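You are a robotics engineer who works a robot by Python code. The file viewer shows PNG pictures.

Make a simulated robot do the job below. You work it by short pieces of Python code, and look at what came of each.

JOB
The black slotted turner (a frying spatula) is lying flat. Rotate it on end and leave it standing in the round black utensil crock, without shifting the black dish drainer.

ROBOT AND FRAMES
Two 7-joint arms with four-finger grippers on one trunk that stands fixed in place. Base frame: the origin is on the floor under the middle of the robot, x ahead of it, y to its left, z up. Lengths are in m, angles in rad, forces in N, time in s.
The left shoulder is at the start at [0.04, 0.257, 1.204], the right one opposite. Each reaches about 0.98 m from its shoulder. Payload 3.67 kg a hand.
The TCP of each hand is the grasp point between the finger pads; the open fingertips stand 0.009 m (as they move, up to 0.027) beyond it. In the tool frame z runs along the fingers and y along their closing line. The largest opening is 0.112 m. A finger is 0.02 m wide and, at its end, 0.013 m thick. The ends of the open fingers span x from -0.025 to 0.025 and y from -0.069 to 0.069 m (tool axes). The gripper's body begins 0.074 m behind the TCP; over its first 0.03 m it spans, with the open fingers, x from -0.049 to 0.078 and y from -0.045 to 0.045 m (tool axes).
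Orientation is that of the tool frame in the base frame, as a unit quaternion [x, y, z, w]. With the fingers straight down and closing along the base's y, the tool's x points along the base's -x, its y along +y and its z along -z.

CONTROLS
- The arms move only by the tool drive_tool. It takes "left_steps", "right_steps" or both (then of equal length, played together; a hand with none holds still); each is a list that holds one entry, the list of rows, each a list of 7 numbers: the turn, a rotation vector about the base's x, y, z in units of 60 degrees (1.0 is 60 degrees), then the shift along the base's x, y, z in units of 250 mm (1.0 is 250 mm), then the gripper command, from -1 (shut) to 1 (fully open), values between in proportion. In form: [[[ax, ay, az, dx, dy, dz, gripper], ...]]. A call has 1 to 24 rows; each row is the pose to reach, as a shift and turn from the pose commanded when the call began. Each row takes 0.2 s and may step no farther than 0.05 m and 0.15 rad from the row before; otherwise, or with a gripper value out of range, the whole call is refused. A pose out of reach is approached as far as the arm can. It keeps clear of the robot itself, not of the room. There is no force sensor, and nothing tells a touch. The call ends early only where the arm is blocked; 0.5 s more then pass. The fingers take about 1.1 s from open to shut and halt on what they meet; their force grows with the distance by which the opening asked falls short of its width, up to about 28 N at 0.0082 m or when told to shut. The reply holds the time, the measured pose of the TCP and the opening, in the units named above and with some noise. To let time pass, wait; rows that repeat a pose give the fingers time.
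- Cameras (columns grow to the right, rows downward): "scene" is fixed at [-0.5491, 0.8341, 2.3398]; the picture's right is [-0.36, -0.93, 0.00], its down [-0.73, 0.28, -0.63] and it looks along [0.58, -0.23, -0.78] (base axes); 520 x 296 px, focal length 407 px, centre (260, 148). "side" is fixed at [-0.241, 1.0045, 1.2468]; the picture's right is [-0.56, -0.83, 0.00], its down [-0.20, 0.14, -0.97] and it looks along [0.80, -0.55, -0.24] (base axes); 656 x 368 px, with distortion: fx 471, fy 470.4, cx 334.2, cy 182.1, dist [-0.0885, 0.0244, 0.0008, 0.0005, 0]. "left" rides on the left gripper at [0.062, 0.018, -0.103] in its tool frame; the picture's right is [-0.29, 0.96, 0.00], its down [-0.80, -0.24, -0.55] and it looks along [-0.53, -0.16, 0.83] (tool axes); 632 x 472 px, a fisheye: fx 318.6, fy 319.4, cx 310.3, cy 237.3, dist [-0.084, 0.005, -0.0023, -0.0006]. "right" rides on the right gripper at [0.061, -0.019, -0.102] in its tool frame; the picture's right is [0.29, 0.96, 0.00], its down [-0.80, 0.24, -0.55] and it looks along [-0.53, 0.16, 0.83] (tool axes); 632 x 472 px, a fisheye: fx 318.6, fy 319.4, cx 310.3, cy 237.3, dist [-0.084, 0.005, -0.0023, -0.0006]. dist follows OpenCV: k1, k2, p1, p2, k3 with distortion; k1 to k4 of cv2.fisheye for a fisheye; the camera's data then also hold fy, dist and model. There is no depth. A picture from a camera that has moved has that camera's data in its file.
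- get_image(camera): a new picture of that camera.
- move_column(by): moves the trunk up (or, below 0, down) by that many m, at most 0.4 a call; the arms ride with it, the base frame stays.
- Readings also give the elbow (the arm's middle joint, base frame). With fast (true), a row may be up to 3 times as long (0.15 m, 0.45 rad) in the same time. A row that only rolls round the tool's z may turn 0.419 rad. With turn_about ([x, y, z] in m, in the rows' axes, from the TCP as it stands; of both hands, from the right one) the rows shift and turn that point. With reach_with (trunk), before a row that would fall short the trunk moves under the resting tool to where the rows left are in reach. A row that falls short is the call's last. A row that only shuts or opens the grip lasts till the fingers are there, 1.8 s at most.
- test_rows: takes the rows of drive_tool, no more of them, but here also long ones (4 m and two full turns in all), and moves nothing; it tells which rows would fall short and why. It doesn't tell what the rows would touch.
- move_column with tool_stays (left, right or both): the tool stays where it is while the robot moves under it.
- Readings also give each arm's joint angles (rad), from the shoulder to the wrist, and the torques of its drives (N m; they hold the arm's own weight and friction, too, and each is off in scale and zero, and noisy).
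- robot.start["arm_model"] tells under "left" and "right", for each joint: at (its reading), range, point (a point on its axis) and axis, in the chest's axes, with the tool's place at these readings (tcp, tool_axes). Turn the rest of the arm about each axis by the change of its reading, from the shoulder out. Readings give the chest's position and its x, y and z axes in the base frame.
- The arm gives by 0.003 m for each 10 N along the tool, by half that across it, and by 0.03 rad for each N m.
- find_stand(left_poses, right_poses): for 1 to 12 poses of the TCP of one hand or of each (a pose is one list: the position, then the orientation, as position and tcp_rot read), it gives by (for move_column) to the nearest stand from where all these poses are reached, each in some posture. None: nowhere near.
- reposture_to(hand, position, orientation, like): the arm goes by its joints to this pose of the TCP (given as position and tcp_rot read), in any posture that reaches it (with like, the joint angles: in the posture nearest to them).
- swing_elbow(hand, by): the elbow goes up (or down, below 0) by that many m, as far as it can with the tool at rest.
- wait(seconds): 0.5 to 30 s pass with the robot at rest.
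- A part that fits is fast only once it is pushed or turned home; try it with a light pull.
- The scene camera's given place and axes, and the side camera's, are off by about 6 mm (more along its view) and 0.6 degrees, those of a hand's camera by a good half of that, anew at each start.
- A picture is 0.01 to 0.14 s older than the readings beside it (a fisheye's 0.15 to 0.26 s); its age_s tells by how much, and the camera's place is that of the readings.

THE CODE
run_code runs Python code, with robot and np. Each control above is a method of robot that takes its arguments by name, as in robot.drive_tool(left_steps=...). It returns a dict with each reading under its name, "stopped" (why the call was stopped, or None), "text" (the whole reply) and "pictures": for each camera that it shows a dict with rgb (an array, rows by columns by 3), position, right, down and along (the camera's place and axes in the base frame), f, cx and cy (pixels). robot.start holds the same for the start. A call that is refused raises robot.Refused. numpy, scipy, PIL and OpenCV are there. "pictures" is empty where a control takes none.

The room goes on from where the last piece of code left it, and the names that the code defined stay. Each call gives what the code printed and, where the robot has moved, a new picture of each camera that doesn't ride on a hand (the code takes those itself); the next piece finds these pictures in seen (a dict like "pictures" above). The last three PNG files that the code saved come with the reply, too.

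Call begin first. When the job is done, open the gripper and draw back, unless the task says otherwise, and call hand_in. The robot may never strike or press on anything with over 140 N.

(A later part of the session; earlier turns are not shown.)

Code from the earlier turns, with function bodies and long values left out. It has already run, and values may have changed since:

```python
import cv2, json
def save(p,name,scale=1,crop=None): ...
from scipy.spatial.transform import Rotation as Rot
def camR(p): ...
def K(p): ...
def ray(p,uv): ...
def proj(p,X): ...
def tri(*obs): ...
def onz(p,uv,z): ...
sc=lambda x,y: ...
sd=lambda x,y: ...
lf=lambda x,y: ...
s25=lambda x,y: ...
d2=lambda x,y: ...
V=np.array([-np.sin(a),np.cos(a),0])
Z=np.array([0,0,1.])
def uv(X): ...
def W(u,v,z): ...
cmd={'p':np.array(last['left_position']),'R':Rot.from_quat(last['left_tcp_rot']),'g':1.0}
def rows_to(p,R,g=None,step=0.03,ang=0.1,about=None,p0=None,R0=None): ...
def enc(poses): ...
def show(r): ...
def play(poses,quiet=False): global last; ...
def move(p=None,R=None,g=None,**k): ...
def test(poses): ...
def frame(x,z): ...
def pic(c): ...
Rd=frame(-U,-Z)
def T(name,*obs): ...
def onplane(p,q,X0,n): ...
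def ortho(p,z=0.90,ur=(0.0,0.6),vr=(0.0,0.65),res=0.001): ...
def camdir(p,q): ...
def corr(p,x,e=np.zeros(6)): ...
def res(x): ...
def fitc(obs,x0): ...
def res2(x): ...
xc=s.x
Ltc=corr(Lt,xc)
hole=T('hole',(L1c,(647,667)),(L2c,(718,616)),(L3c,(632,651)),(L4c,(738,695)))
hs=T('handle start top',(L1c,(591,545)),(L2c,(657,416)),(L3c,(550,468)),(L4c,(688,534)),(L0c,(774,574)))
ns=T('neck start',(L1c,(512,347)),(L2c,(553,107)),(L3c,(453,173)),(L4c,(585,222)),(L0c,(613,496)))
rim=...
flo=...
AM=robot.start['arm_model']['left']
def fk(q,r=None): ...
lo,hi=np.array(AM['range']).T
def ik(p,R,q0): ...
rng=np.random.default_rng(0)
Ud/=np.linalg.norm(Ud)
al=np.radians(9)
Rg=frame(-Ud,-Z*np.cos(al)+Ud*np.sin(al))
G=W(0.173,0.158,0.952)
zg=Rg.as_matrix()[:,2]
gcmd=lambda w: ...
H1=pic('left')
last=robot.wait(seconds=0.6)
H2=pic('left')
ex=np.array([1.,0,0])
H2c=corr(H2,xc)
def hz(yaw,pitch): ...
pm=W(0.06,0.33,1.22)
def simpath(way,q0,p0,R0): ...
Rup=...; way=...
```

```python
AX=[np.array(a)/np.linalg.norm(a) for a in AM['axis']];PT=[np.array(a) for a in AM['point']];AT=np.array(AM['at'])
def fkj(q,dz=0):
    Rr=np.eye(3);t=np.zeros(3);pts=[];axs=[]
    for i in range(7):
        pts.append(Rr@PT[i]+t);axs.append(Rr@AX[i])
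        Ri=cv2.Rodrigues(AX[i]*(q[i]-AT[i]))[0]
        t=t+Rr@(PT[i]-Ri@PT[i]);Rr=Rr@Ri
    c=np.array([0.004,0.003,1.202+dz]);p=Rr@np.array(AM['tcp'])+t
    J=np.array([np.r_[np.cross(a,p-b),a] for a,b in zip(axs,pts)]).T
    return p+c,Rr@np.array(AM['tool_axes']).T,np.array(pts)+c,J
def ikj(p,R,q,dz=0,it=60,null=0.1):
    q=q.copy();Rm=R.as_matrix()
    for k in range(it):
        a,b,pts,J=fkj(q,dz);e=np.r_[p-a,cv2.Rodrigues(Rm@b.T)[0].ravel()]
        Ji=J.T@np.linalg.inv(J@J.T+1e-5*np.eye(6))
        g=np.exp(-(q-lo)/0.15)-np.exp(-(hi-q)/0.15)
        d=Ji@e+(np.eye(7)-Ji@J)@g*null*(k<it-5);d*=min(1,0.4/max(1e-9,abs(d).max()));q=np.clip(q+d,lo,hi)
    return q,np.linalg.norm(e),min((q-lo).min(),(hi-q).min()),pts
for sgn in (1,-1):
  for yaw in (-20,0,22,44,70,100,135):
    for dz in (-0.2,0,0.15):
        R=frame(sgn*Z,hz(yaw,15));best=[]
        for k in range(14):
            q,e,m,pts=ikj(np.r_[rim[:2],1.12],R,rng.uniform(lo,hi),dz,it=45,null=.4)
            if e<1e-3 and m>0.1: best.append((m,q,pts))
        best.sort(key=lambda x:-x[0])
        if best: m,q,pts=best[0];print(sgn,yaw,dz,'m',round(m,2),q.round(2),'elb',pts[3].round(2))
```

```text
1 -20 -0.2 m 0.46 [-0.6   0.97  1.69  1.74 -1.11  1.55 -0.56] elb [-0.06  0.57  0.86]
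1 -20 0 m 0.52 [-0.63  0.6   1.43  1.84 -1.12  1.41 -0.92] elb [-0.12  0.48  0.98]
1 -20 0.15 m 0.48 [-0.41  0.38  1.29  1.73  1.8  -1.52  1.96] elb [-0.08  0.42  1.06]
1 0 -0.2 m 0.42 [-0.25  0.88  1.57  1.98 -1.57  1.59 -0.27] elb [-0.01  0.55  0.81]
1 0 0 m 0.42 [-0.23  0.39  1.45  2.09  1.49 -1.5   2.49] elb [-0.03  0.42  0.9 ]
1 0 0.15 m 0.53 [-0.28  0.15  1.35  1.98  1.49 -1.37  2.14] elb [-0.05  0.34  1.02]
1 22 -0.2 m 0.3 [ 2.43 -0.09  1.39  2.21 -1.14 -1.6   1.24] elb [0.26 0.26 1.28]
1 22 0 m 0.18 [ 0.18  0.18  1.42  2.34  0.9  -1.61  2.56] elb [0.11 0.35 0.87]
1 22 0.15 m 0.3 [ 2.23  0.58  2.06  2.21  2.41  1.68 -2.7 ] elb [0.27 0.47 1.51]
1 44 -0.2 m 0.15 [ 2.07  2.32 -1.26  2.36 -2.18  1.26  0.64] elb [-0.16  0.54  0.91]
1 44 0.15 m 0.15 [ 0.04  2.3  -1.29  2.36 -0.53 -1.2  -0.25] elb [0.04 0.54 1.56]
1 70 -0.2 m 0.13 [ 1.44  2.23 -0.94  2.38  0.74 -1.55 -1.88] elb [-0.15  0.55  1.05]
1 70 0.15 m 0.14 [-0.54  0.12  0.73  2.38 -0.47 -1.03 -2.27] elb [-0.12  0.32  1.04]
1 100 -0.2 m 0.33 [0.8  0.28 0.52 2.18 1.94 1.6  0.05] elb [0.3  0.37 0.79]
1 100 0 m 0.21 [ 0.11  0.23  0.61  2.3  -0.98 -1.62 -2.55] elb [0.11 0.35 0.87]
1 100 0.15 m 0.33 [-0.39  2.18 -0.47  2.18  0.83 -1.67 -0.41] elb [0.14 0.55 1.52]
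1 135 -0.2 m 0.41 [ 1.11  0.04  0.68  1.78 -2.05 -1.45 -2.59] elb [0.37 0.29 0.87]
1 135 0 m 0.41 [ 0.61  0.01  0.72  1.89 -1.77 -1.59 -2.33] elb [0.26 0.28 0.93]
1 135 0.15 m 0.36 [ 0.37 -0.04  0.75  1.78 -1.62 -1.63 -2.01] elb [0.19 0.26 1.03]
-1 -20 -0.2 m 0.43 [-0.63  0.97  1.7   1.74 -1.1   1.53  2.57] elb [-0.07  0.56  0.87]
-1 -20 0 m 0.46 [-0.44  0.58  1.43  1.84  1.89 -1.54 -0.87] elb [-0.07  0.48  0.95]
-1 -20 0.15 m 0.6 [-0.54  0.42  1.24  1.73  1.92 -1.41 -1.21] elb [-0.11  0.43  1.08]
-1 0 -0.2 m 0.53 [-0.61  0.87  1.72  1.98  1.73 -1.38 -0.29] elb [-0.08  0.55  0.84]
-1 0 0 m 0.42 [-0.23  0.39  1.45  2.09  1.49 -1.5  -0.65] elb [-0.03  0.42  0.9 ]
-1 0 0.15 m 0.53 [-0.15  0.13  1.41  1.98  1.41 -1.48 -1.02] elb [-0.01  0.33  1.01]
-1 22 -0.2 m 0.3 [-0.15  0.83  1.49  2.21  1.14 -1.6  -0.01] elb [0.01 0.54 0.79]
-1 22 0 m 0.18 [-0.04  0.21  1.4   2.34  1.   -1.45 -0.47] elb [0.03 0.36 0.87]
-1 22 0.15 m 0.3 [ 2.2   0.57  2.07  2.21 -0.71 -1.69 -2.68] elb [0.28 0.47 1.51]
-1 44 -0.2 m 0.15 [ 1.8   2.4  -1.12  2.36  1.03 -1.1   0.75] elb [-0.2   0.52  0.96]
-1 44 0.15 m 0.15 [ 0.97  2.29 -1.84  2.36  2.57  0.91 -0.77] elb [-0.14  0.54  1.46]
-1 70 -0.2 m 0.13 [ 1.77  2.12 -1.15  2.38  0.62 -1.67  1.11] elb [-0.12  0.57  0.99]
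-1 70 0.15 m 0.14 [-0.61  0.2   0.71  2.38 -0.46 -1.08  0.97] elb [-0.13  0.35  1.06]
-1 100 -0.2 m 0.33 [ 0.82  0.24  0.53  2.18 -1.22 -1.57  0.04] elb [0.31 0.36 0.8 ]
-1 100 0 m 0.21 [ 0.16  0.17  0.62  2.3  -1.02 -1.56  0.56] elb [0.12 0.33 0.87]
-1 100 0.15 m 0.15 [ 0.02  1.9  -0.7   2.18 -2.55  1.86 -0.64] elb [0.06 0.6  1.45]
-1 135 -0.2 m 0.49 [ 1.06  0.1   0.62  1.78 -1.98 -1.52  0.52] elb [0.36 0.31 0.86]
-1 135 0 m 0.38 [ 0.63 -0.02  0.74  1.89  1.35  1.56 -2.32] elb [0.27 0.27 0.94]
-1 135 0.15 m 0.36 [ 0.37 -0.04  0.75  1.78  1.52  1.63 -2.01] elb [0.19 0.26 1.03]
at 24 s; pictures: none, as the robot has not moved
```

```python
def simpath(way,q0,p0,R0,dz):
    q=np.array(q0);mm=9
    for p,R in way:
        for a,b,_ in rows_to(p,R,0,step=0.03,ang=0.1,p0=p0,R0=R0):
            q,e,m,pts=ikj(a,b,q,dz,it=10,null=0.1);mm=min(m,mm)
        p0,R0=p,R;print('   q',q.round(2),'err',round(e,3),'m',round(mm,2),'elbow',uv(pts[3]).round(2),'wrist',uv(pts[5]).round(2))
for dz in (0.12,0.18):
  for yaw in (100,112):
    Rup=frame(Z,hz(yaw,9));print(dz,yaw)
    way=[(G-zg*0.018,Rg),(G+Z*0.16,Rg),(W(0.05,0.30,1.2),Rg),(W(0.05,0.40,1.31),Rup),(np.r_[rim[:2],1.31],Rup),(np.r_[rim[:2],1.13],Rup),(np.r_[rim[:2],1.12]+hz(yaw,0)*0.05,frame(Z,hz(yaw,25))),(np.r_[rim[:2],1.17]-hz(yaw,0)*0.05,frame(Z,hz(yaw,25)))]
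    simpath(way,last['left_joint angles'],cmd['p'],cmd['R'],dz)
```

```text
0.12 100
   q [-0.97  2.19  0.3   1.48  1.92 -0.82  1.01] err 0.0 m 0.18 elbow [-0.09  0.39  1.42] wrist [0.14 0.16 1.19]
   q [-0.65  2.14  0.28  1.53  1.94 -1.1   0.97] err 0.0 m 0.18 elbow [-0.12  0.43  1.46] wrist [0.14 0.16 1.33]
   q [ 0.53  2.12 -0.59  2.04  1.87 -1.28  0.95] err 0.0 m 0.18 elbow [-0.25  0.59  1.48] wrist [0.02 0.3  1.42]
   q [ 0.06  2.43 -0.37  2.3   1.05 -1.83 -0.79] err 0.0 m 0.14 elbow [-0.25  0.49  1.58] wrist [-0.07  0.22  1.34]
   q [ 0.24  2.41 -0.59  2.31  0.91 -1.75 -0.86] err 0.0 m 0.14 elbow [-0.28  0.53  1.57] wrist [-0.06  0.28  1.34]
   q [-0.22  2.1  -0.53  2.21  0.72 -1.84 -0.51] err 0.0 m 0.14 elbow [-0.16  0.51  1.48] wrist [-0.06  0.28  1.16]
   q [ 0.02  2.21 -0.75  2.16  0.86 -1.43 -0.65] err 0.0 m 0.14 elbow [-0.2   0.52  1.52] wrist [-0.02  0.33  1.21]
   q [ 0.07  2.21 -0.54  2.33  1.   -1.69 -0.65] err 0.0 m 0.14 elbow [-0.21  0.53  1.52] wrist [-0.08  0.25  1.26]
0.12 112
   q [-0.97  2.19  0.3   1.48  1.92 -0.82  1.01] err 0.0 m 0.18 elbow [-0.09  0.39  1.42] wrist [0.14 0.16 1.19]
   q [-0.65  2.14  0.28  1.53  1.94 -1.1   0.97] err 0.0 m 0.18 elbow [-0.12  0.43  1.46] wrist [0.14 0.16 1.33]
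   q [ 0.53  2.12 -0.59  2.04  1.87 -1.28  0.95] err 0.0 m 0.18 elbow [-0.25  0.59  1.48] wrist [0.02 0.3  1.42]
   q [-0.1   2.47 -0.28  2.16  1.26 -1.9  -0.72] err 0.0 m 0.1 elbow [-0.23  0.45  1.59] wrist [-0.03  0.2   1.34]
   q [ 0.05  2.43 -0.47  2.17  1.13 -1.84 -0.78] err 0.0 m 0.1 elbow [-0.25  0.49  1.58] wrist [-0.02  0.25  1.34]
   q [-0.47  2.23 -0.34  2.08  1.06 -1.81 -0.41] err 0.0 m 0.1 elbow [-0.14  0.45  1.5 ] wrist [-0.02  0.25  1.16]
   q [-0.15  2.24 -0.62  2.07  1.09 -1.49 -0.58] err 0.0 m 0.1 elbow [-0.18  0.49  1.52] wrist [0.   0.32 1.21]
   q [-0.15  2.24 -0.35  2.18  1.23 -1.74 -0.56] err 0.0 m 0.1 elbow [-0.19  0.49  1.53] wrist [-0.03  0.22  1.26]
0.18 100
   q [-1.13  2.26  0.3   1.4   1.98 -0.7   1.  ] err 0.0 m 0.03 elbow [-0.08  0.36  1.46] wrist [0.14 0.16 1.19]
   q [-0.75  2.19  0.23  1.52  1.98 -0.95  0.97] err 0.0 m 0.03 elbow [-0.11  0.41  1.52] wrist [0.14 0.16 1.33]
   q [ 0.34  2.18 -0.62  2.07  1.87 -1.06  0.96] err 0.0 m 0.03 elbow [-0.24  0.57  1.57] wrist [0.02 0.3  1.42]
   q [-0.11  2.41 -0.37  2.3   1.04 -1.8  -0.62] err 0.0 m 0.03 elbow [-0.21  0.46  1.63] wrist [-0.07  0.22  1.34]
   q [ 0.05  2.39 -0.59  2.3   0.9  -1.72 -0.68] err 0.0 m 0.03 elbow [-0.24  0.5   1.63] wrist [-0.06  0.28  1.34]
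   q [-0.52  2.05 -0.37  2.12  0.71 -1.83 -0.4 ] err 0.0 m 0.03 elbow [-0.13  0.48  1.5 ] wrist [-0.06  0.28  1.16]
   q [-0.23  2.15 -0.65  2.09  0.82 -1.4  -0.51] err 0.0 m 0.03 elbow [-0.17  0.5   1.55] wrist [-0.02  0.33  1.21]
   q [-0.17  2.17 -0.47  2.29  0.96 -1.65 -0.51] err 0.0 m 0.03 elbow [-0.17  0.5   1.56] wrist [-0.08  0.25  1.26]
0.18 112
   q [-1.13  2.26  0.3   1.4   1.98 -0.7   1.  ] err 0.0 m 0.03 elbow [-0.08  0.36  1.46] wrist [0.14 0.16 1.19]
   q [-0.75  2.19  0.23  1.52  1.98 -0.95  0.97] err 0.0 m 0.03 elbow [-0.11  0.41  1.52] wrist [0.14 0.16 1.33]
   q [ 0.34  2.18 -0.62  2.07  1.87 -1.06  0.96] err 0.0 m 0.03 elbow [-0.24  0.57  1.57] wrist [0.02 0.3  1.42]
   q [-0.25  2.44 -0.27  2.16  1.26 -1.87 -0.58] err 0.0 m 0.03 elbow [-0.19  0.43  1.63] wrist [-0.03  0.2   1.34]
   q [-0.11  2.4  -0.46  2.17  1.13 -1.8  -0.63] err 0.0 m 0.03 elbow [-0.21  0.46  1.63] wrist [-0.02  0.25  1.34]
   q [-0.71  2.19 -0.22  2.    1.05 -1.78 -0.31] err 0.0 m 0.03 elbow [-0.11  0.43  1.52] wrist [-0.02  0.25  1.16]
   q [-0.36  2.17 -0.53  2.01  1.05 -1.46 -0.47] err 0.0 m 0.03 elbow [-0.15  0.48  1.55] wrist [0.   0.32 1.21]
   q [-0.35  2.2  -0.29  2.14  1.19 -1.69 -0.45] err 0.0 m 0.03 elbow [-0.15  0.47  1.56] wrist [-0.03  0.22  1.26]
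at 24 s; pictures: none, as the robot has not moved
```

```python
G=W(0.177,0.158,0.953)
Tg=G-zg*0.0165
move(Tg-zg*0.015,Rg,g=gcmd(0.034),step=0.015)
def meas(n=3):
    ps=[];Rs=[]
    global last
    for i in range(n):
        last=robot.wait(seconds=0.5);ps.append(last['left_position']);Rs.append(last['left_tcp_rot'])
    return np.mean(ps,0),Rot.from_quat(Rs).mean()
pm_,Rm_=meas();print('err',pm_-cmd['p'])
H3=pic('left');H3c=corr(H3,xc);save(H3,'h3.png',2)
print(proj(H3c,[ns,hs,hole])*2+.5)
```

```text
t 25.3 p [0.5826, 0.5511, 0.9849] uv [0.1706 0.159  0.9849] open 0.034 stopped None
  err p [-0.0018 -0.0003  0.0008] rot [-0.0035  0.0041 -0.0047] q [-0.602, 2.15, 0.234, 1.569, 1.943, -1.079, 0.977] elbow [0.177, 0.5459, 1.3517] tau [14.54, 11.4, 11.88, -7.11, -0.16, 0.13, 0.11]
err [-0.0019 -0.0003  0.0012]
[[559.1388 190.4726]
 [692.6041 579.2533]
 [740.0551 721.1159]]
at 27 s; pictures: scene, side, h3.png
```

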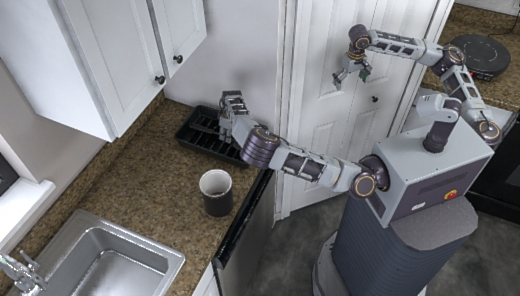

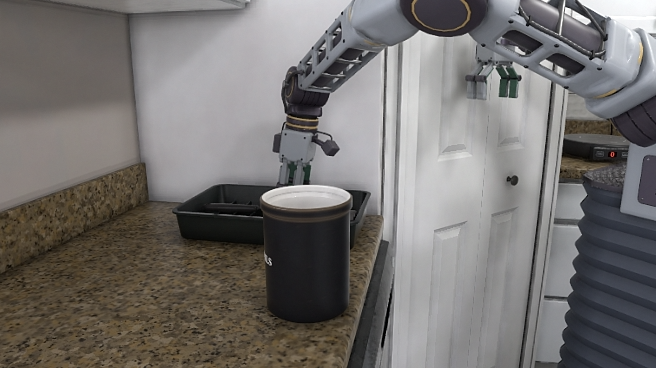

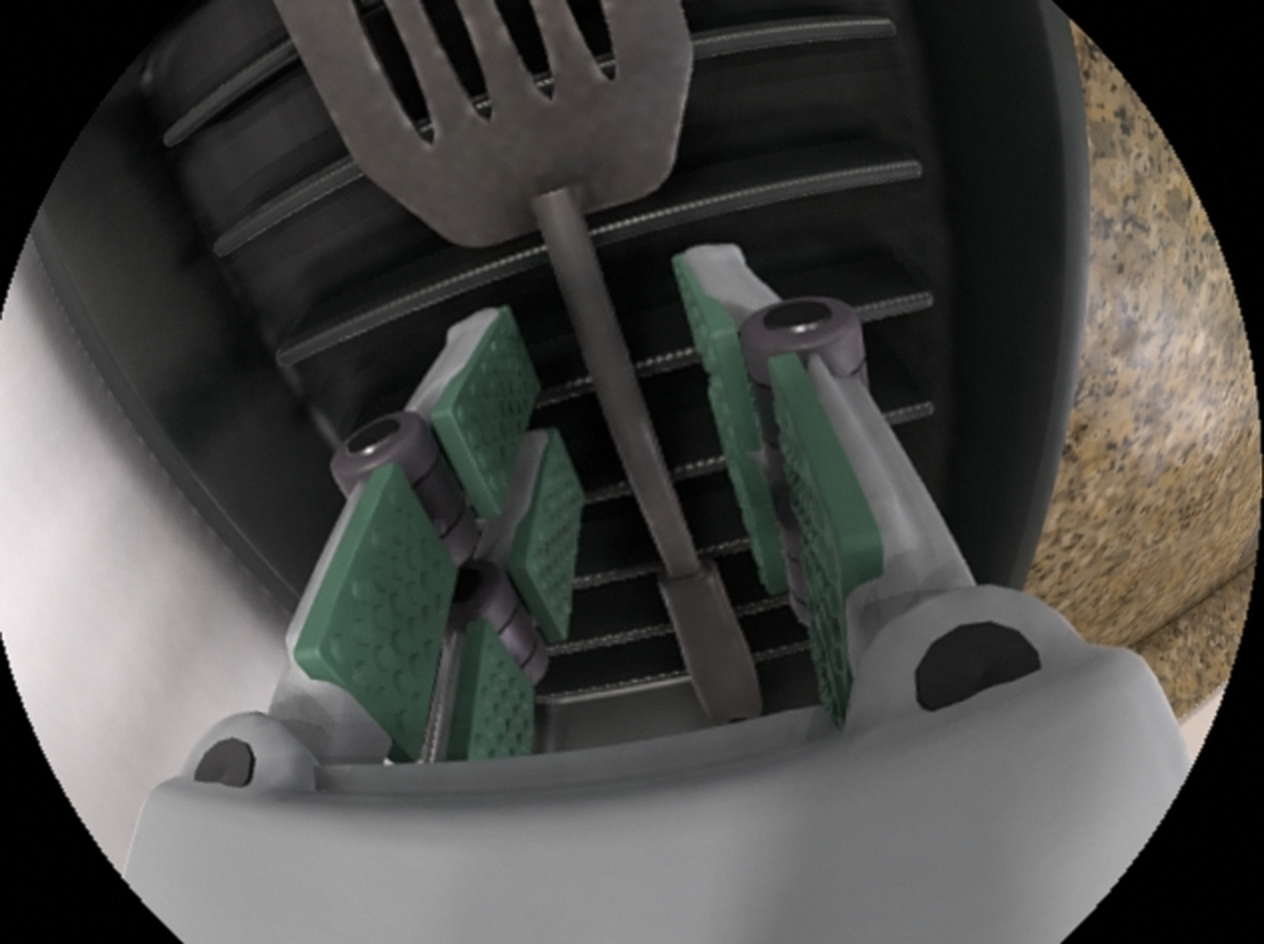

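```python
err=pm_-cmd['p']
move(Tg-err-V*0.001,Rg,step=0.005)
pg,Rgm=meas(2);print(uv(pg),uv(Tg))
H4=pic('left');save(H4,'h4.png',2)
play([(cmd['p'],cmd['R'],gcmd(w)) for w in (0.028,0.022,0.016,0.012,0.008,0.004,0.0,0.0)])
pg,Rgm=meas(2);show(last)
H5=pic('left');save(H5,'h5.png',2)
```

```text
t 27.8 p [0.5865, 0.5524, 0.9691] uv [0.1743 0.1572 0.9691] open 0.034 stopped None
  err p [-0.0022 -0.0002  0.001 ] rot [-0.0018  0.0048 -0.0027] q [-0.651, 2.157, 0.248, 1.55, 1.943, -1.049, 0.977] elbow [0.1888, 0.5472, 1.3437] tau [15.17, 11.44, 11.79, -7.04, -0.15, 0.14, 0.1]
[0.1741 0.1573 0.9692] [0.1744 0.158  0.9693]
t 31.4 p [0.5861, 0.5523, 0.9686] uv [0.174  0.1574 0.9686] open 0.0086 stopped None
  err p [-0.0026 -0.0003  0.0005] rot [0.0005 0.0032 0.0044] q [-0.651, 2.157, 0.246, 1.553, 1.939, -1.047, 0.986] elbow [0.1869, 0.5444, 1.3467] tau [15.16, 11.19, 11.69, -6.83, -0.18, 0.25, 0.12]
t 32.5 p [0.5861, 0.5522, 0.9686] uv [0.1739 0.1573 0.9686] open 0.0086 stopped None
  err p [-0.0026 -0.0004  0.0005] rot [0.0005 0.0032 0.0044] q [-0.649, 2.157, 0.246, 1.553, 1.939, -1.047, 0.986] elbow [0.1869, 0.5444, 1.3467] tau [15.04, 11.18, 11.67, -6.91, -0.18, 0.07, 0.07]
at 32 s; pictures: scene, side, h4.png, h5.png
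```

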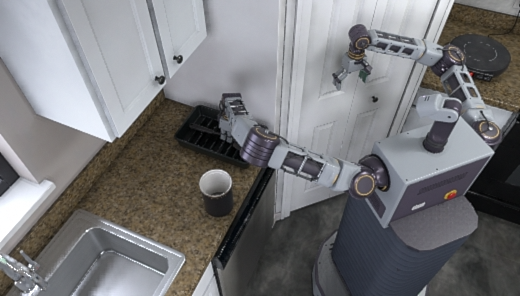

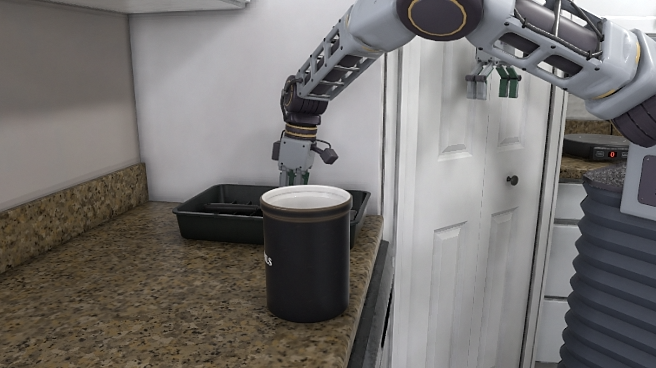

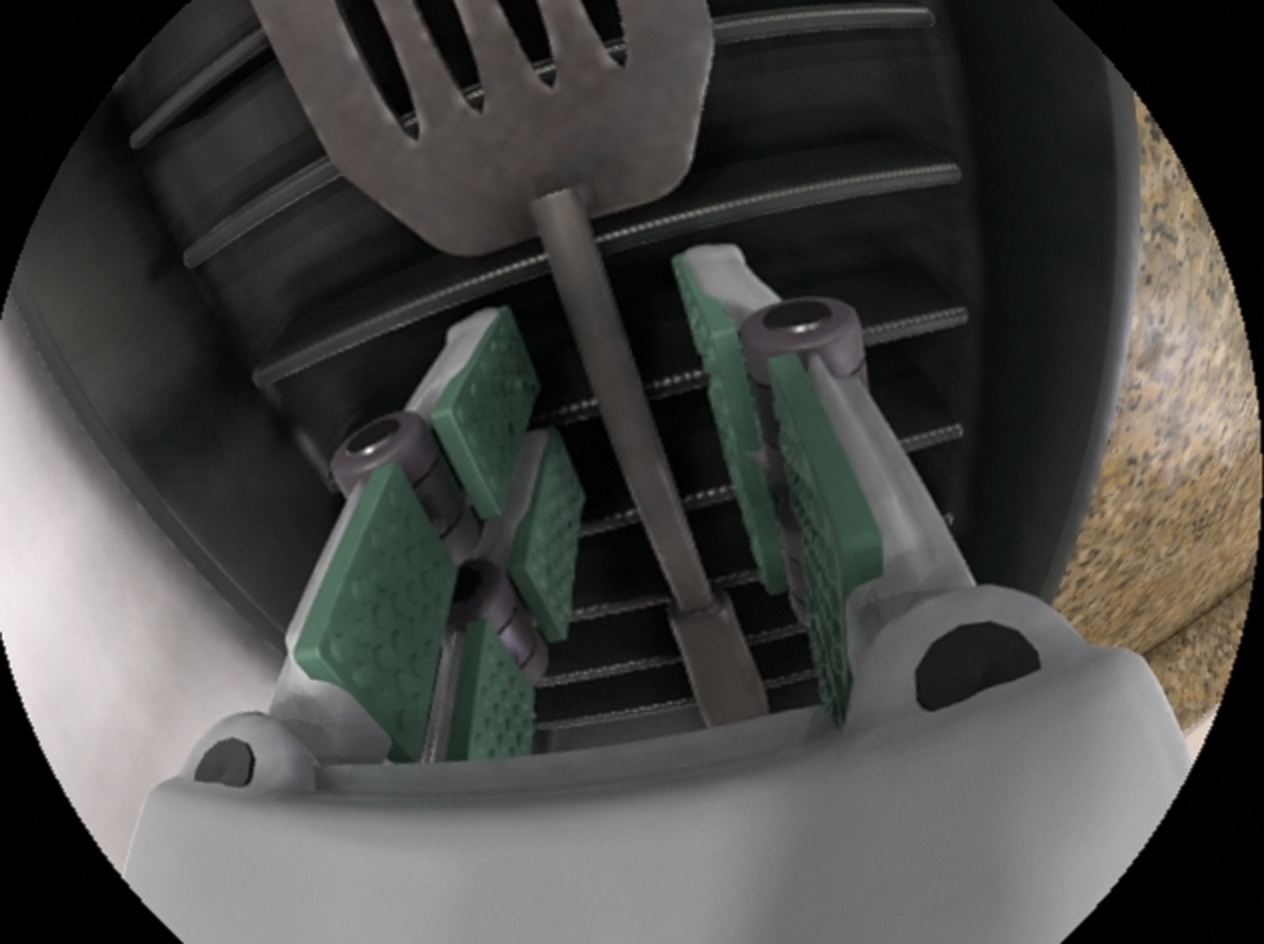

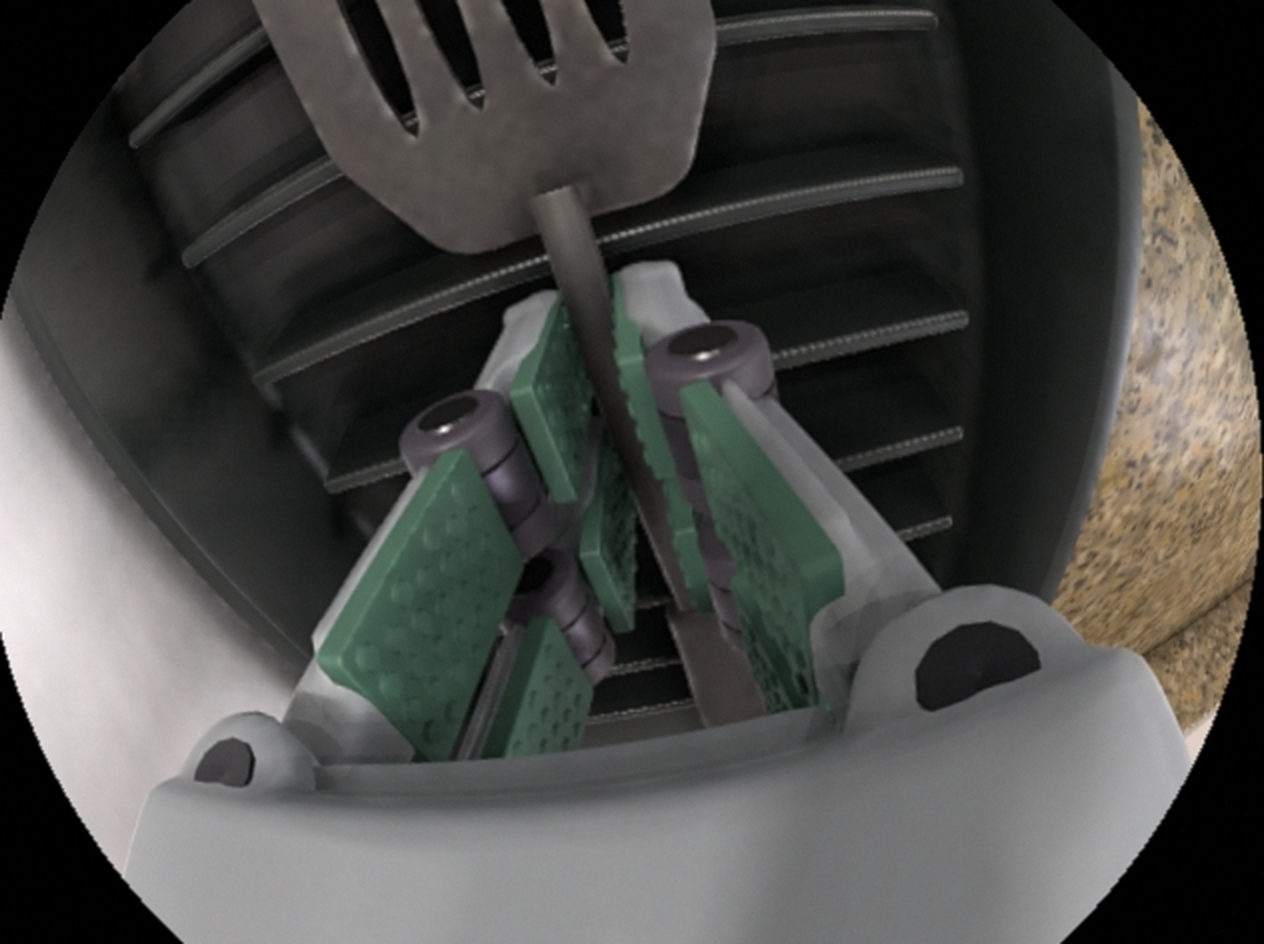

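```python
totool=lambda X:Rgm.inv().apply(np.array(X)-pg)
foot_t=totool(W(0.3675,0.1602,0.947));tip_t=totool(W(0.041,0.156,0.947));ns_t=totool(ns);hs_t=totool(hs)
print(foot_t,tip_t,ns_t,hs_t)
move(cmd['p']+Z*0.02,step=0.005)
move(cmd['p']+Z*0.11,step=0.02)
pm_,Rm_=meas(1)
H6=pic('left');save(H6,'h6.png',2)
```

```text
[-0.188  -0.001   0.0513] [0.1346 0.0012 0.0008] [0.0445 0.0008 0.0192] [-0.0725  0.0003  0.0266]
t 33.7 p [0.5861, 0.5513, 0.989] uv [0.1733 0.1567 0.989 ] open 0.0086 stopped None
  err p [-0.0026 -0.0013  0.0009] rot [-0.0013  0.0025  0.0042] q [-0.611, 2.155, 0.248, 1.553, 1.946, -1.086, 0.979] elbow [0.1814, 0.5478, 1.3497] tau [14.77, 11.78, 12.08, -7.57, -0.13, 0.04, 0.11]
t 35.4 p [0.5873, 0.5517, 1.0989] uv [0.1744 0.1561 1.0989] open 0.0086 stopped None
  err p [-0.0014 -0.0009  0.0008] rot [0.0005 0.0032 0.0044] q [-0.456, 2.185, 0.278, 1.503, 2.014, -1.285, 0.922] elbow [0.1583, 0.5362, 1.378] tau [14.14, 13.49, 12.71, -8.86, -0.12, 0.16, -0.02]
at 36 s; pictures: scene, side, h6.png
```

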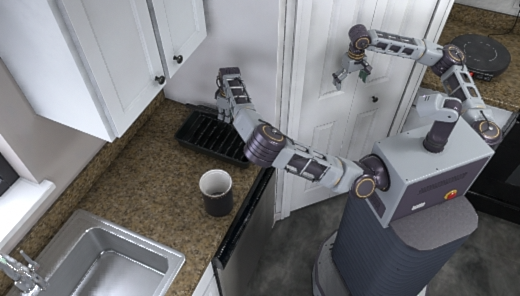

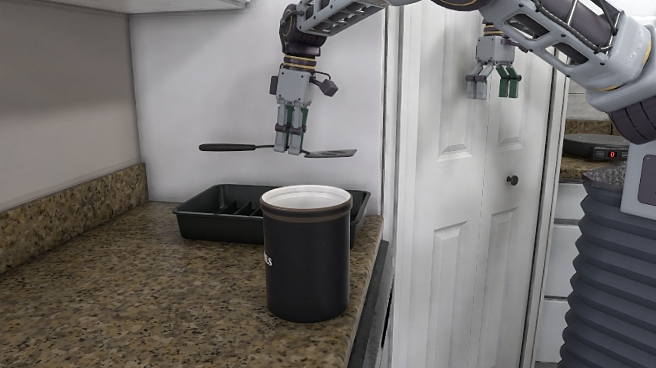

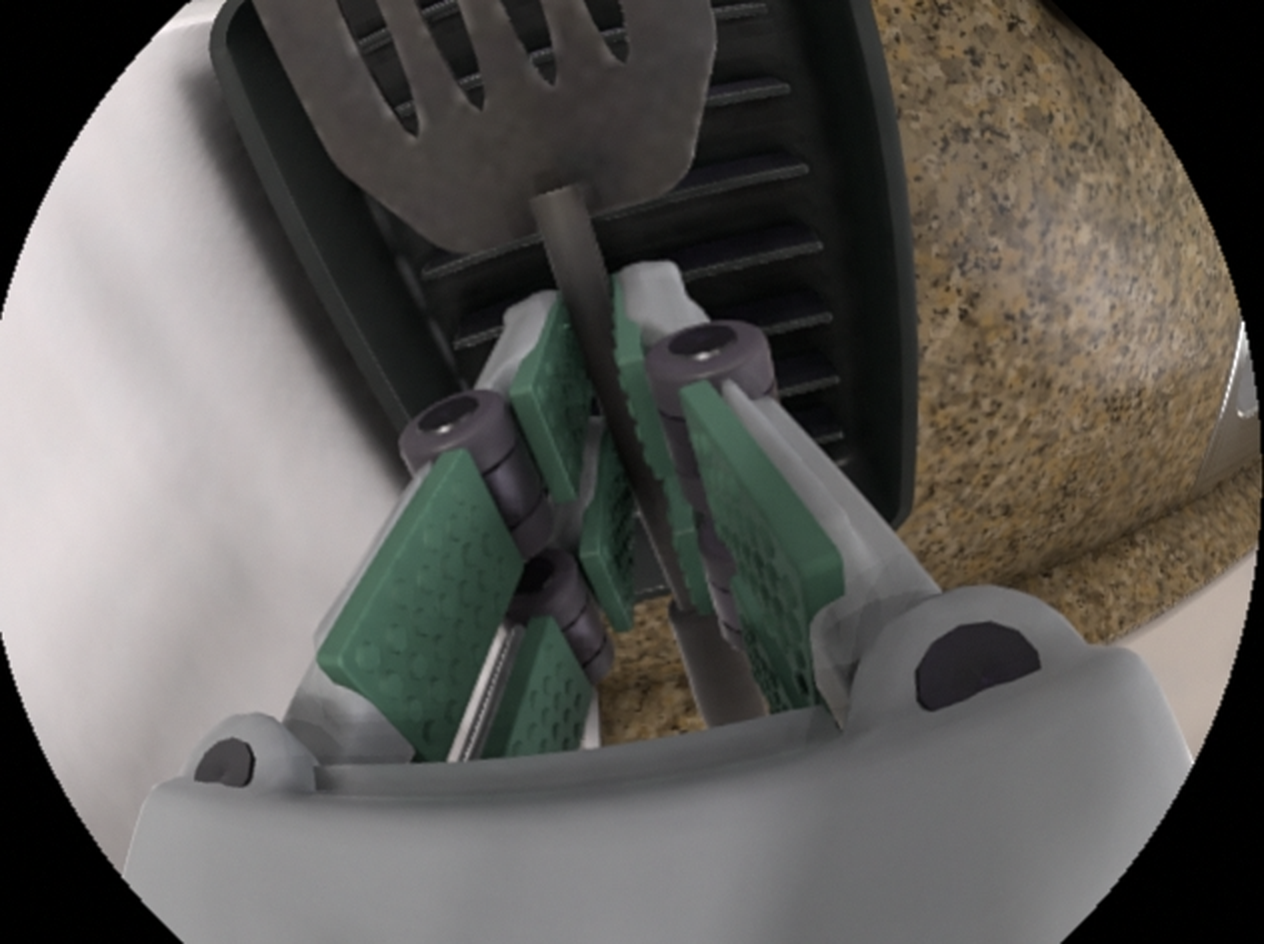

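```python
move(W(0.12,0.20,1.14),step=0.02)
move(W(0.04,0.29,1.19),step=0.02)
r=robot.move_column(by=0.12);last=r;print(r['text'])
cmd['p']=cmd['p']+Z*0.12
show(r)
YAW=103
Rup=frame(Z,hz(YAW,8.9))
hd=hz(YAW,0)
Cc=np.r_[(rim[:2]+flo[:2])/2,0]
def tcp_for(foot,R): return np.array(foot)-R.apply(foot_t)
pA=tcp_for(Cc+Z*1.11,Rup);print(pA,uv(pA))
way=[(W(0.04,0.36,1.31),Rup),(pA,Rup),(tcp_for(Cc+Z*0.925,Rup),Rup),(tcp_for(Cc+Z*0.925,frame(Z,hz(YAW,26))),frame(Z,hz(YAW,26)))]
test([(p,R,-1) for p,R in way])
```

```text
t 37.3 p [0.5157, 0.5432, 1.1417] uv [0.1171 0.1999 1.1417] open 0.0086 stopped None
  err p [-0.002  -0.0021  0.0017] rot [-0.0006  0.0006  0.0042] q [-0.089, 2.08, 0.11, 1.721, 1.939, -1.414, 0.986] elbow [0.0863, 0.5642, 1.38] tau [10.99, 15.1, 13.75, -7.65, -0.08, 0.01, 0.01]
t 39.2 p [0.3942, 0.5536, 1.1903] uv [0.0371 0.2919 1.1903] open 0.0086 stopped None
  err p [-0.0034 -0.0007  0.0003] rot [0.0005 0.0032 0.0044] q [0.595, 2.107, -0.363, 1.969, 1.962, -1.564, 0.949] elbow [-0.0308, 0.5643, 1.3636] tau [4.89, 12.12, 13.14, -7.79, -0.19, 0.0, 0.09]
clock: 41.2
left_position: [0.3954, 0.5538, 1.3111]
left_tcp_rot: [-0.383, 0.92, 0.031, 0.071]
left_opening: 0.0086
left_joint angles: [0.592, 2.112, -0.36, 1.969, 1.965, -1.564, 0.948]
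left_joint torques: [4.74, 13.02, 13.32, -7.54, -0.07, 0.01, -0.02]
left_elbow: [-0.0303, 0.5642, 1.4837]
right_position: [0.5075, 0.0244, 1.2959]
right_tcp_rot: [0.0, 1.0, -0.001, -0.002]
right_opening: 0.1121
right_joint angles: [1.744, 0.316, -1.304, 1.585, -1.395, 1.885, -1.824]
right_joint torques: [24.3, 0.68, 12.12, -0.28, -0.05, 0.13, 0.13]
right_elbow: [0.3775, -0.3369, 1.3923]
trunk travel left (down, up): [-0.445, 0.069]
chest position: [0.0052, 0.0041, 1.3233]
chest axes: [[1.0, 0.0, -0.0038], [0.0, 1.0, -0.0022], [0.0038, 0.0022, 1.0]]
t 41.2 p [0.3954, 0.5538, 1.3111] uv [0.0381 0.2912 1.3111] open 0.0086 stopped None
  err p [-0.0022 -0.0005  0.0011] rot [0.0005 0.0032 0.0044] q [0.592, 2.112, -0.36, 1.969, 1.965, -1.564, 0.948] elbow [-0.0303, 0.5642, 1.4837] tau [4.74, 13.02, 13.32, -7.54, -0.07, 0.01, -0.02]
[0.3011 0.6674 1.3036] [0.0494 0.4384 1.3036]
every row is in reach
at 41 s; pictures: scene, side
```

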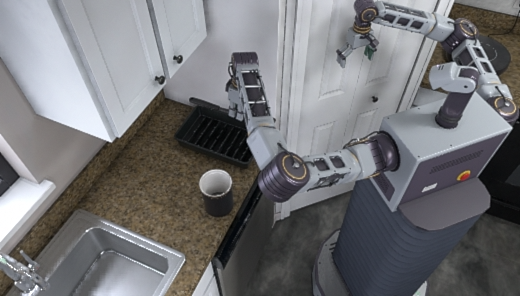

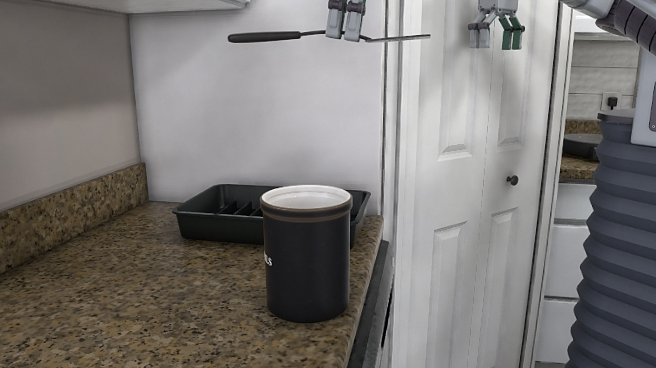

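```python
path=rows_to(W(0.04,0.36,1.32),Rup,step=0.02,ang=0.08)
q=np.array(last['left_joint angles'])
def segd(X,a,b): t=np.clip((X-a)@(b-a)/((b-a)@(b-a)),0,1);return np.linalg.norm(X-a-t*(b-a))
ok=True
for p,R,g in path[::3]+path[-1:]:
    q,e,m,pts=ikj(p,R,q,0.12,it=12);f=p+R.apply(foot_t);t=p+R.apply(tip_t)
    d=min(segd(t,pts[3],pts[5]),segd(f,pts[3],pts[5]));print(uv(f).round(2),uv(t).round(2),uv(pts[5]).round(2),round(d,2))
    ok&=d>0.12 and f[2]>1.1 and uv(f)[0]<0.26 and uv(pts[5])[1]>0.12
if ok:
    play(path);move(pA,Rup,step=0.02)
    pm_,Rm_=meas(2);H7=pic('left');save(H7,'h7.png',2)
    D1=pic('side');save(D1,'d1.png',2)
    print('foot',uv(pm_+Rm_.apply(foot_t)),uv(Cc),proj(D1,[pm_+Rm_.apply(foot_t),Cc+Z*1.069]))
```

```text
[0.23 0.29 1.28] [-0.09  0.3   1.29] [0.01 0.28 1.53] 0.24
[0.23 0.27 1.26] [-0.09  0.33  1.31] [0.03 0.26 1.53] 0.21
[0.22 0.26 1.24] [-0.08  0.35  1.33] [0.04 0.23 1.52] 0.19
[0.2  0.25 1.22] [-0.07  0.38  1.35] [0.04 0.21 1.51] 0.18
[0.18 0.25 1.2 ] [-0.06  0.39  1.37] [0.04 0.19 1.49] 0.17
[0.16 0.26 1.18] [-0.04  0.4   1.39] [0.03 0.17 1.47] 0.17
[0.13 0.27 1.16] [-0.02  0.41  1.41] [0.02 0.16 1.45] 0.17
[0.11 0.29 1.14] [-0.    0.41  1.42] [-0.    0.15  1.42] 0.18
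[0.09 0.31 1.13] [0.02 0.4  1.44] [-0.02  0.15  1.4 ] 0.18
[0.07 0.35 1.13] [0.04 0.39 1.45] [-0.05  0.16  1.37] 0.2
[0.05 0.38 1.13] [0.05 0.38 1.45] [-0.07  0.17  1.35] 0.21
[0.05 0.38 1.13] [0.05 0.38 1.45] [-0.07  0.17  1.35] 0.21
t 48.5 p [0.3457, 0.6041, 1.322] uv [0.0374 0.3619 1.322 ] open 0.0086 stopped None
  err p [-0.0032 -0.0005  0.002 ] rot [-0.0061  0.0027 -0.0021] q [-0.023, 2.47, -0.216, 2.279, 1.203, -1.904, -0.754] elbow [0.0772, 0.4808, 1.594] tau [8.3, 10.6, 7.21, -8.53, -0.97, -1.59, 0.05]
t 50.1 p [0.2986, 0.666, 1.3052] uv [0.0466 0.4391 1.3052] open 0.0086 stopped None
  err p [-0.0025 -0.0014  0.0016] rot [-0.007   0.0016 -0.0029] q [0.164, 2.442, -0.511, 2.327, 1.018, -1.798, -0.789] elbow [0.0264, 0.4953, 1.5848] tau [5.42, 12.37, 8.39, -8.24, -0.98, -1.68, 0.05]
foot [0.0558 0.4573 1.1114] [0.0597 0.4573 0.    ] [[307.2216 167.4443]
 [304.8748 197.498 ]]
at 51 s; pictures: scene, side, h7.png, d1.png
```

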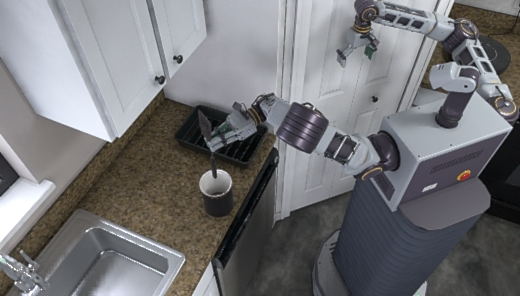

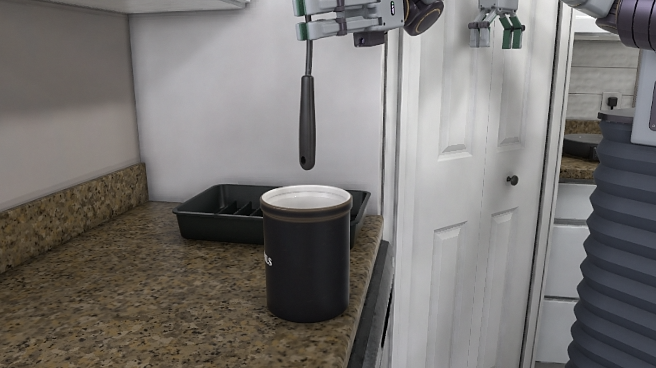

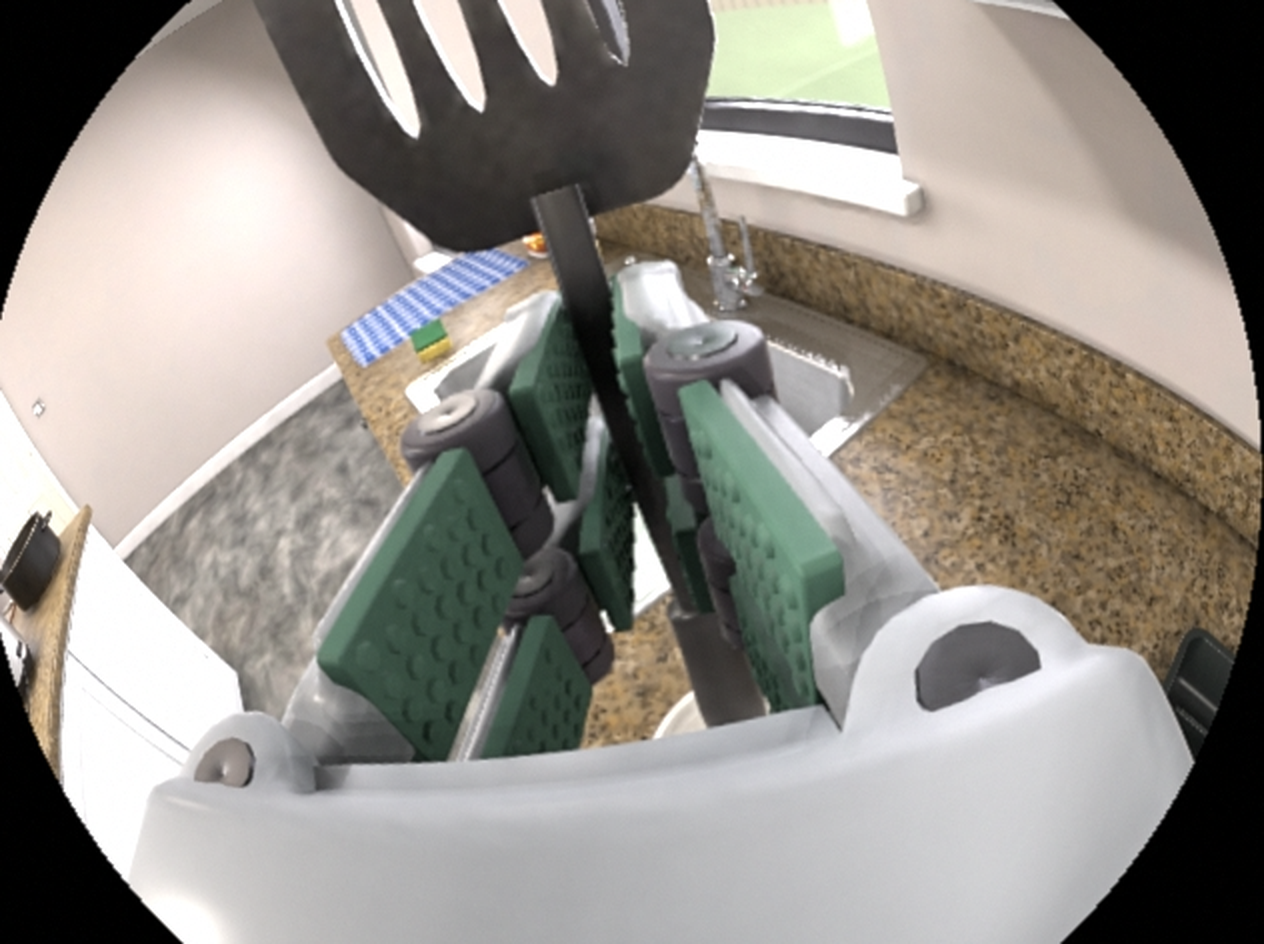

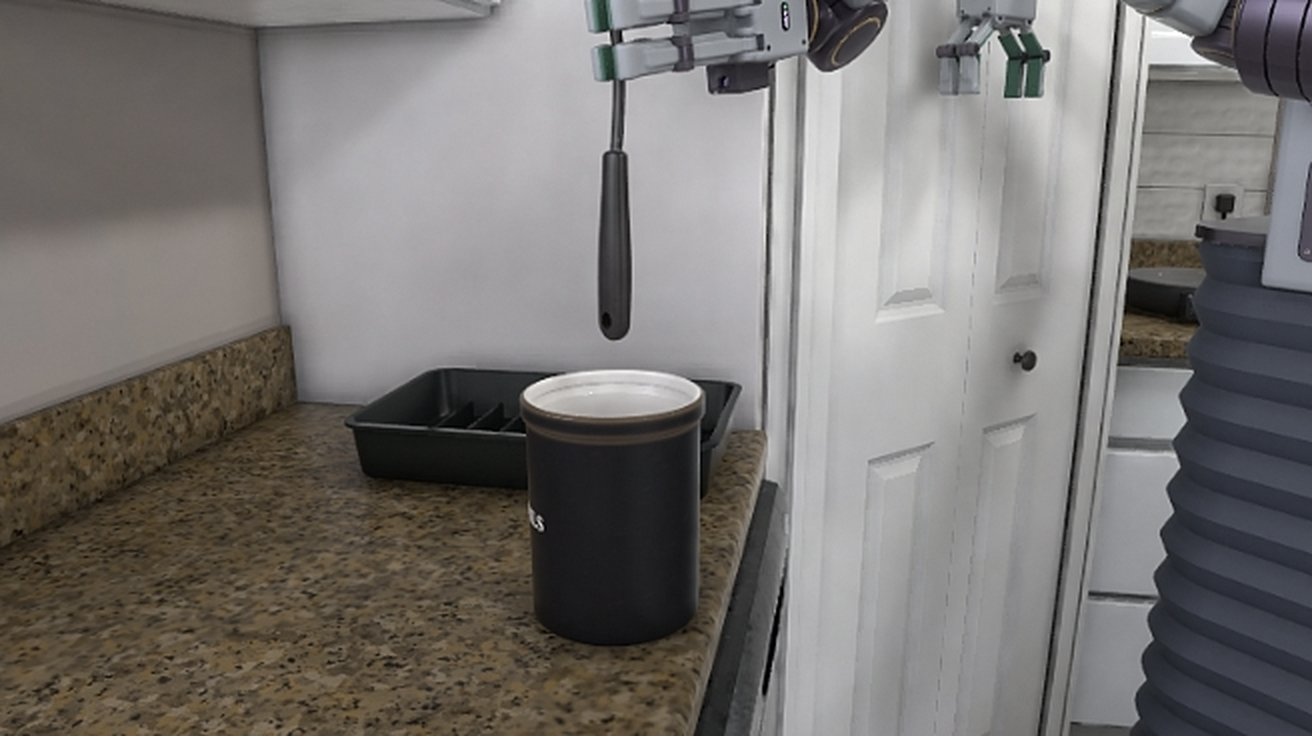

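```python
err=pm_-cmd['p']
move(tcp_for(Cc+Z*1.02,Rup)-err,Rup,step=0.015)
Rl=frame(Z,hz(YAW,8.9+12))
F0=Cc+hd*0.011
move(tcp_for(F0+Z*0.97,Rl)-err,Rl,step=0.012,ang=0.05)
move(tcp_for(F0+Z*0.945,Rl)-err,Rl,step=0.008,ang=0.05)
pm_,Rm_=meas(2);f=pm_+Rm_.apply(foot_t);print('foot',f,(f-Cc)@hd,(f-Cc)@np.cross(Z,hd))
H8=pic('left');save(H8,'h8.png',1.5)
D2=pic('side');save(D2,'d2.png',4,(220,20,440,240))
S2=pic('scene');save(S2,'s2.png',8,(170,120,270,220))
```

```text
t 52.9 p [0.3005, 0.6663, 1.2128] uv [0.0482 0.438  1.2128] open 0.0086 stopped None
  err p [-0.0031 -0.0025  0.0007] rot [-0.0039  0.001  -0.002 ] q [-0.045, 2.274, -0.51, 2.297, 0.911, -1.855, -0.6] elbow [0.0807, 0.5335, 1.5394] tau [7.38, 14.25, 7.5, -4.93, -0.72, -1.8, 0.03]
t 54.6 p [0.2874, 0.7185, 1.1644] uv [0.0751 0.4846 1.1644] open 0.0086 stopped None
  err p [-0.0046 -0.0007  0.0021] rot [-0.0014 -0.0019 -0.0044] q [0.065, 2.255, -0.698, 2.215, 0.915, -1.573, -0.658] elbow [0.0494, 0.5413, 1.5293] tau [5.61, 15.44, 8.83, -6.14, -0.87, -1.79, 0.1]
t 55.7 p [0.2898, 0.7183, 1.1395] uv [0.0767 0.4828 1.1395] open 0.0086 stopped None
  err p [-0.0022 -0.0009  0.0022] rot [ 0.0005 -0.0013 -0.0024] q [0.017, 2.201, -0.693, 2.196, 0.876, -1.588, -0.618] elbow [0.0623, 0.5522, 1.5164] tau [6.24, 15.76, 8.18, -4.99, -0.81, -1.8, 0.11]
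foot [0.293  0.6991 0.9458] 0.011136397734152828 -0.00025231878936907875
at 57 s; pictures: scene, side, h8.png, d2.png, s2.png
```

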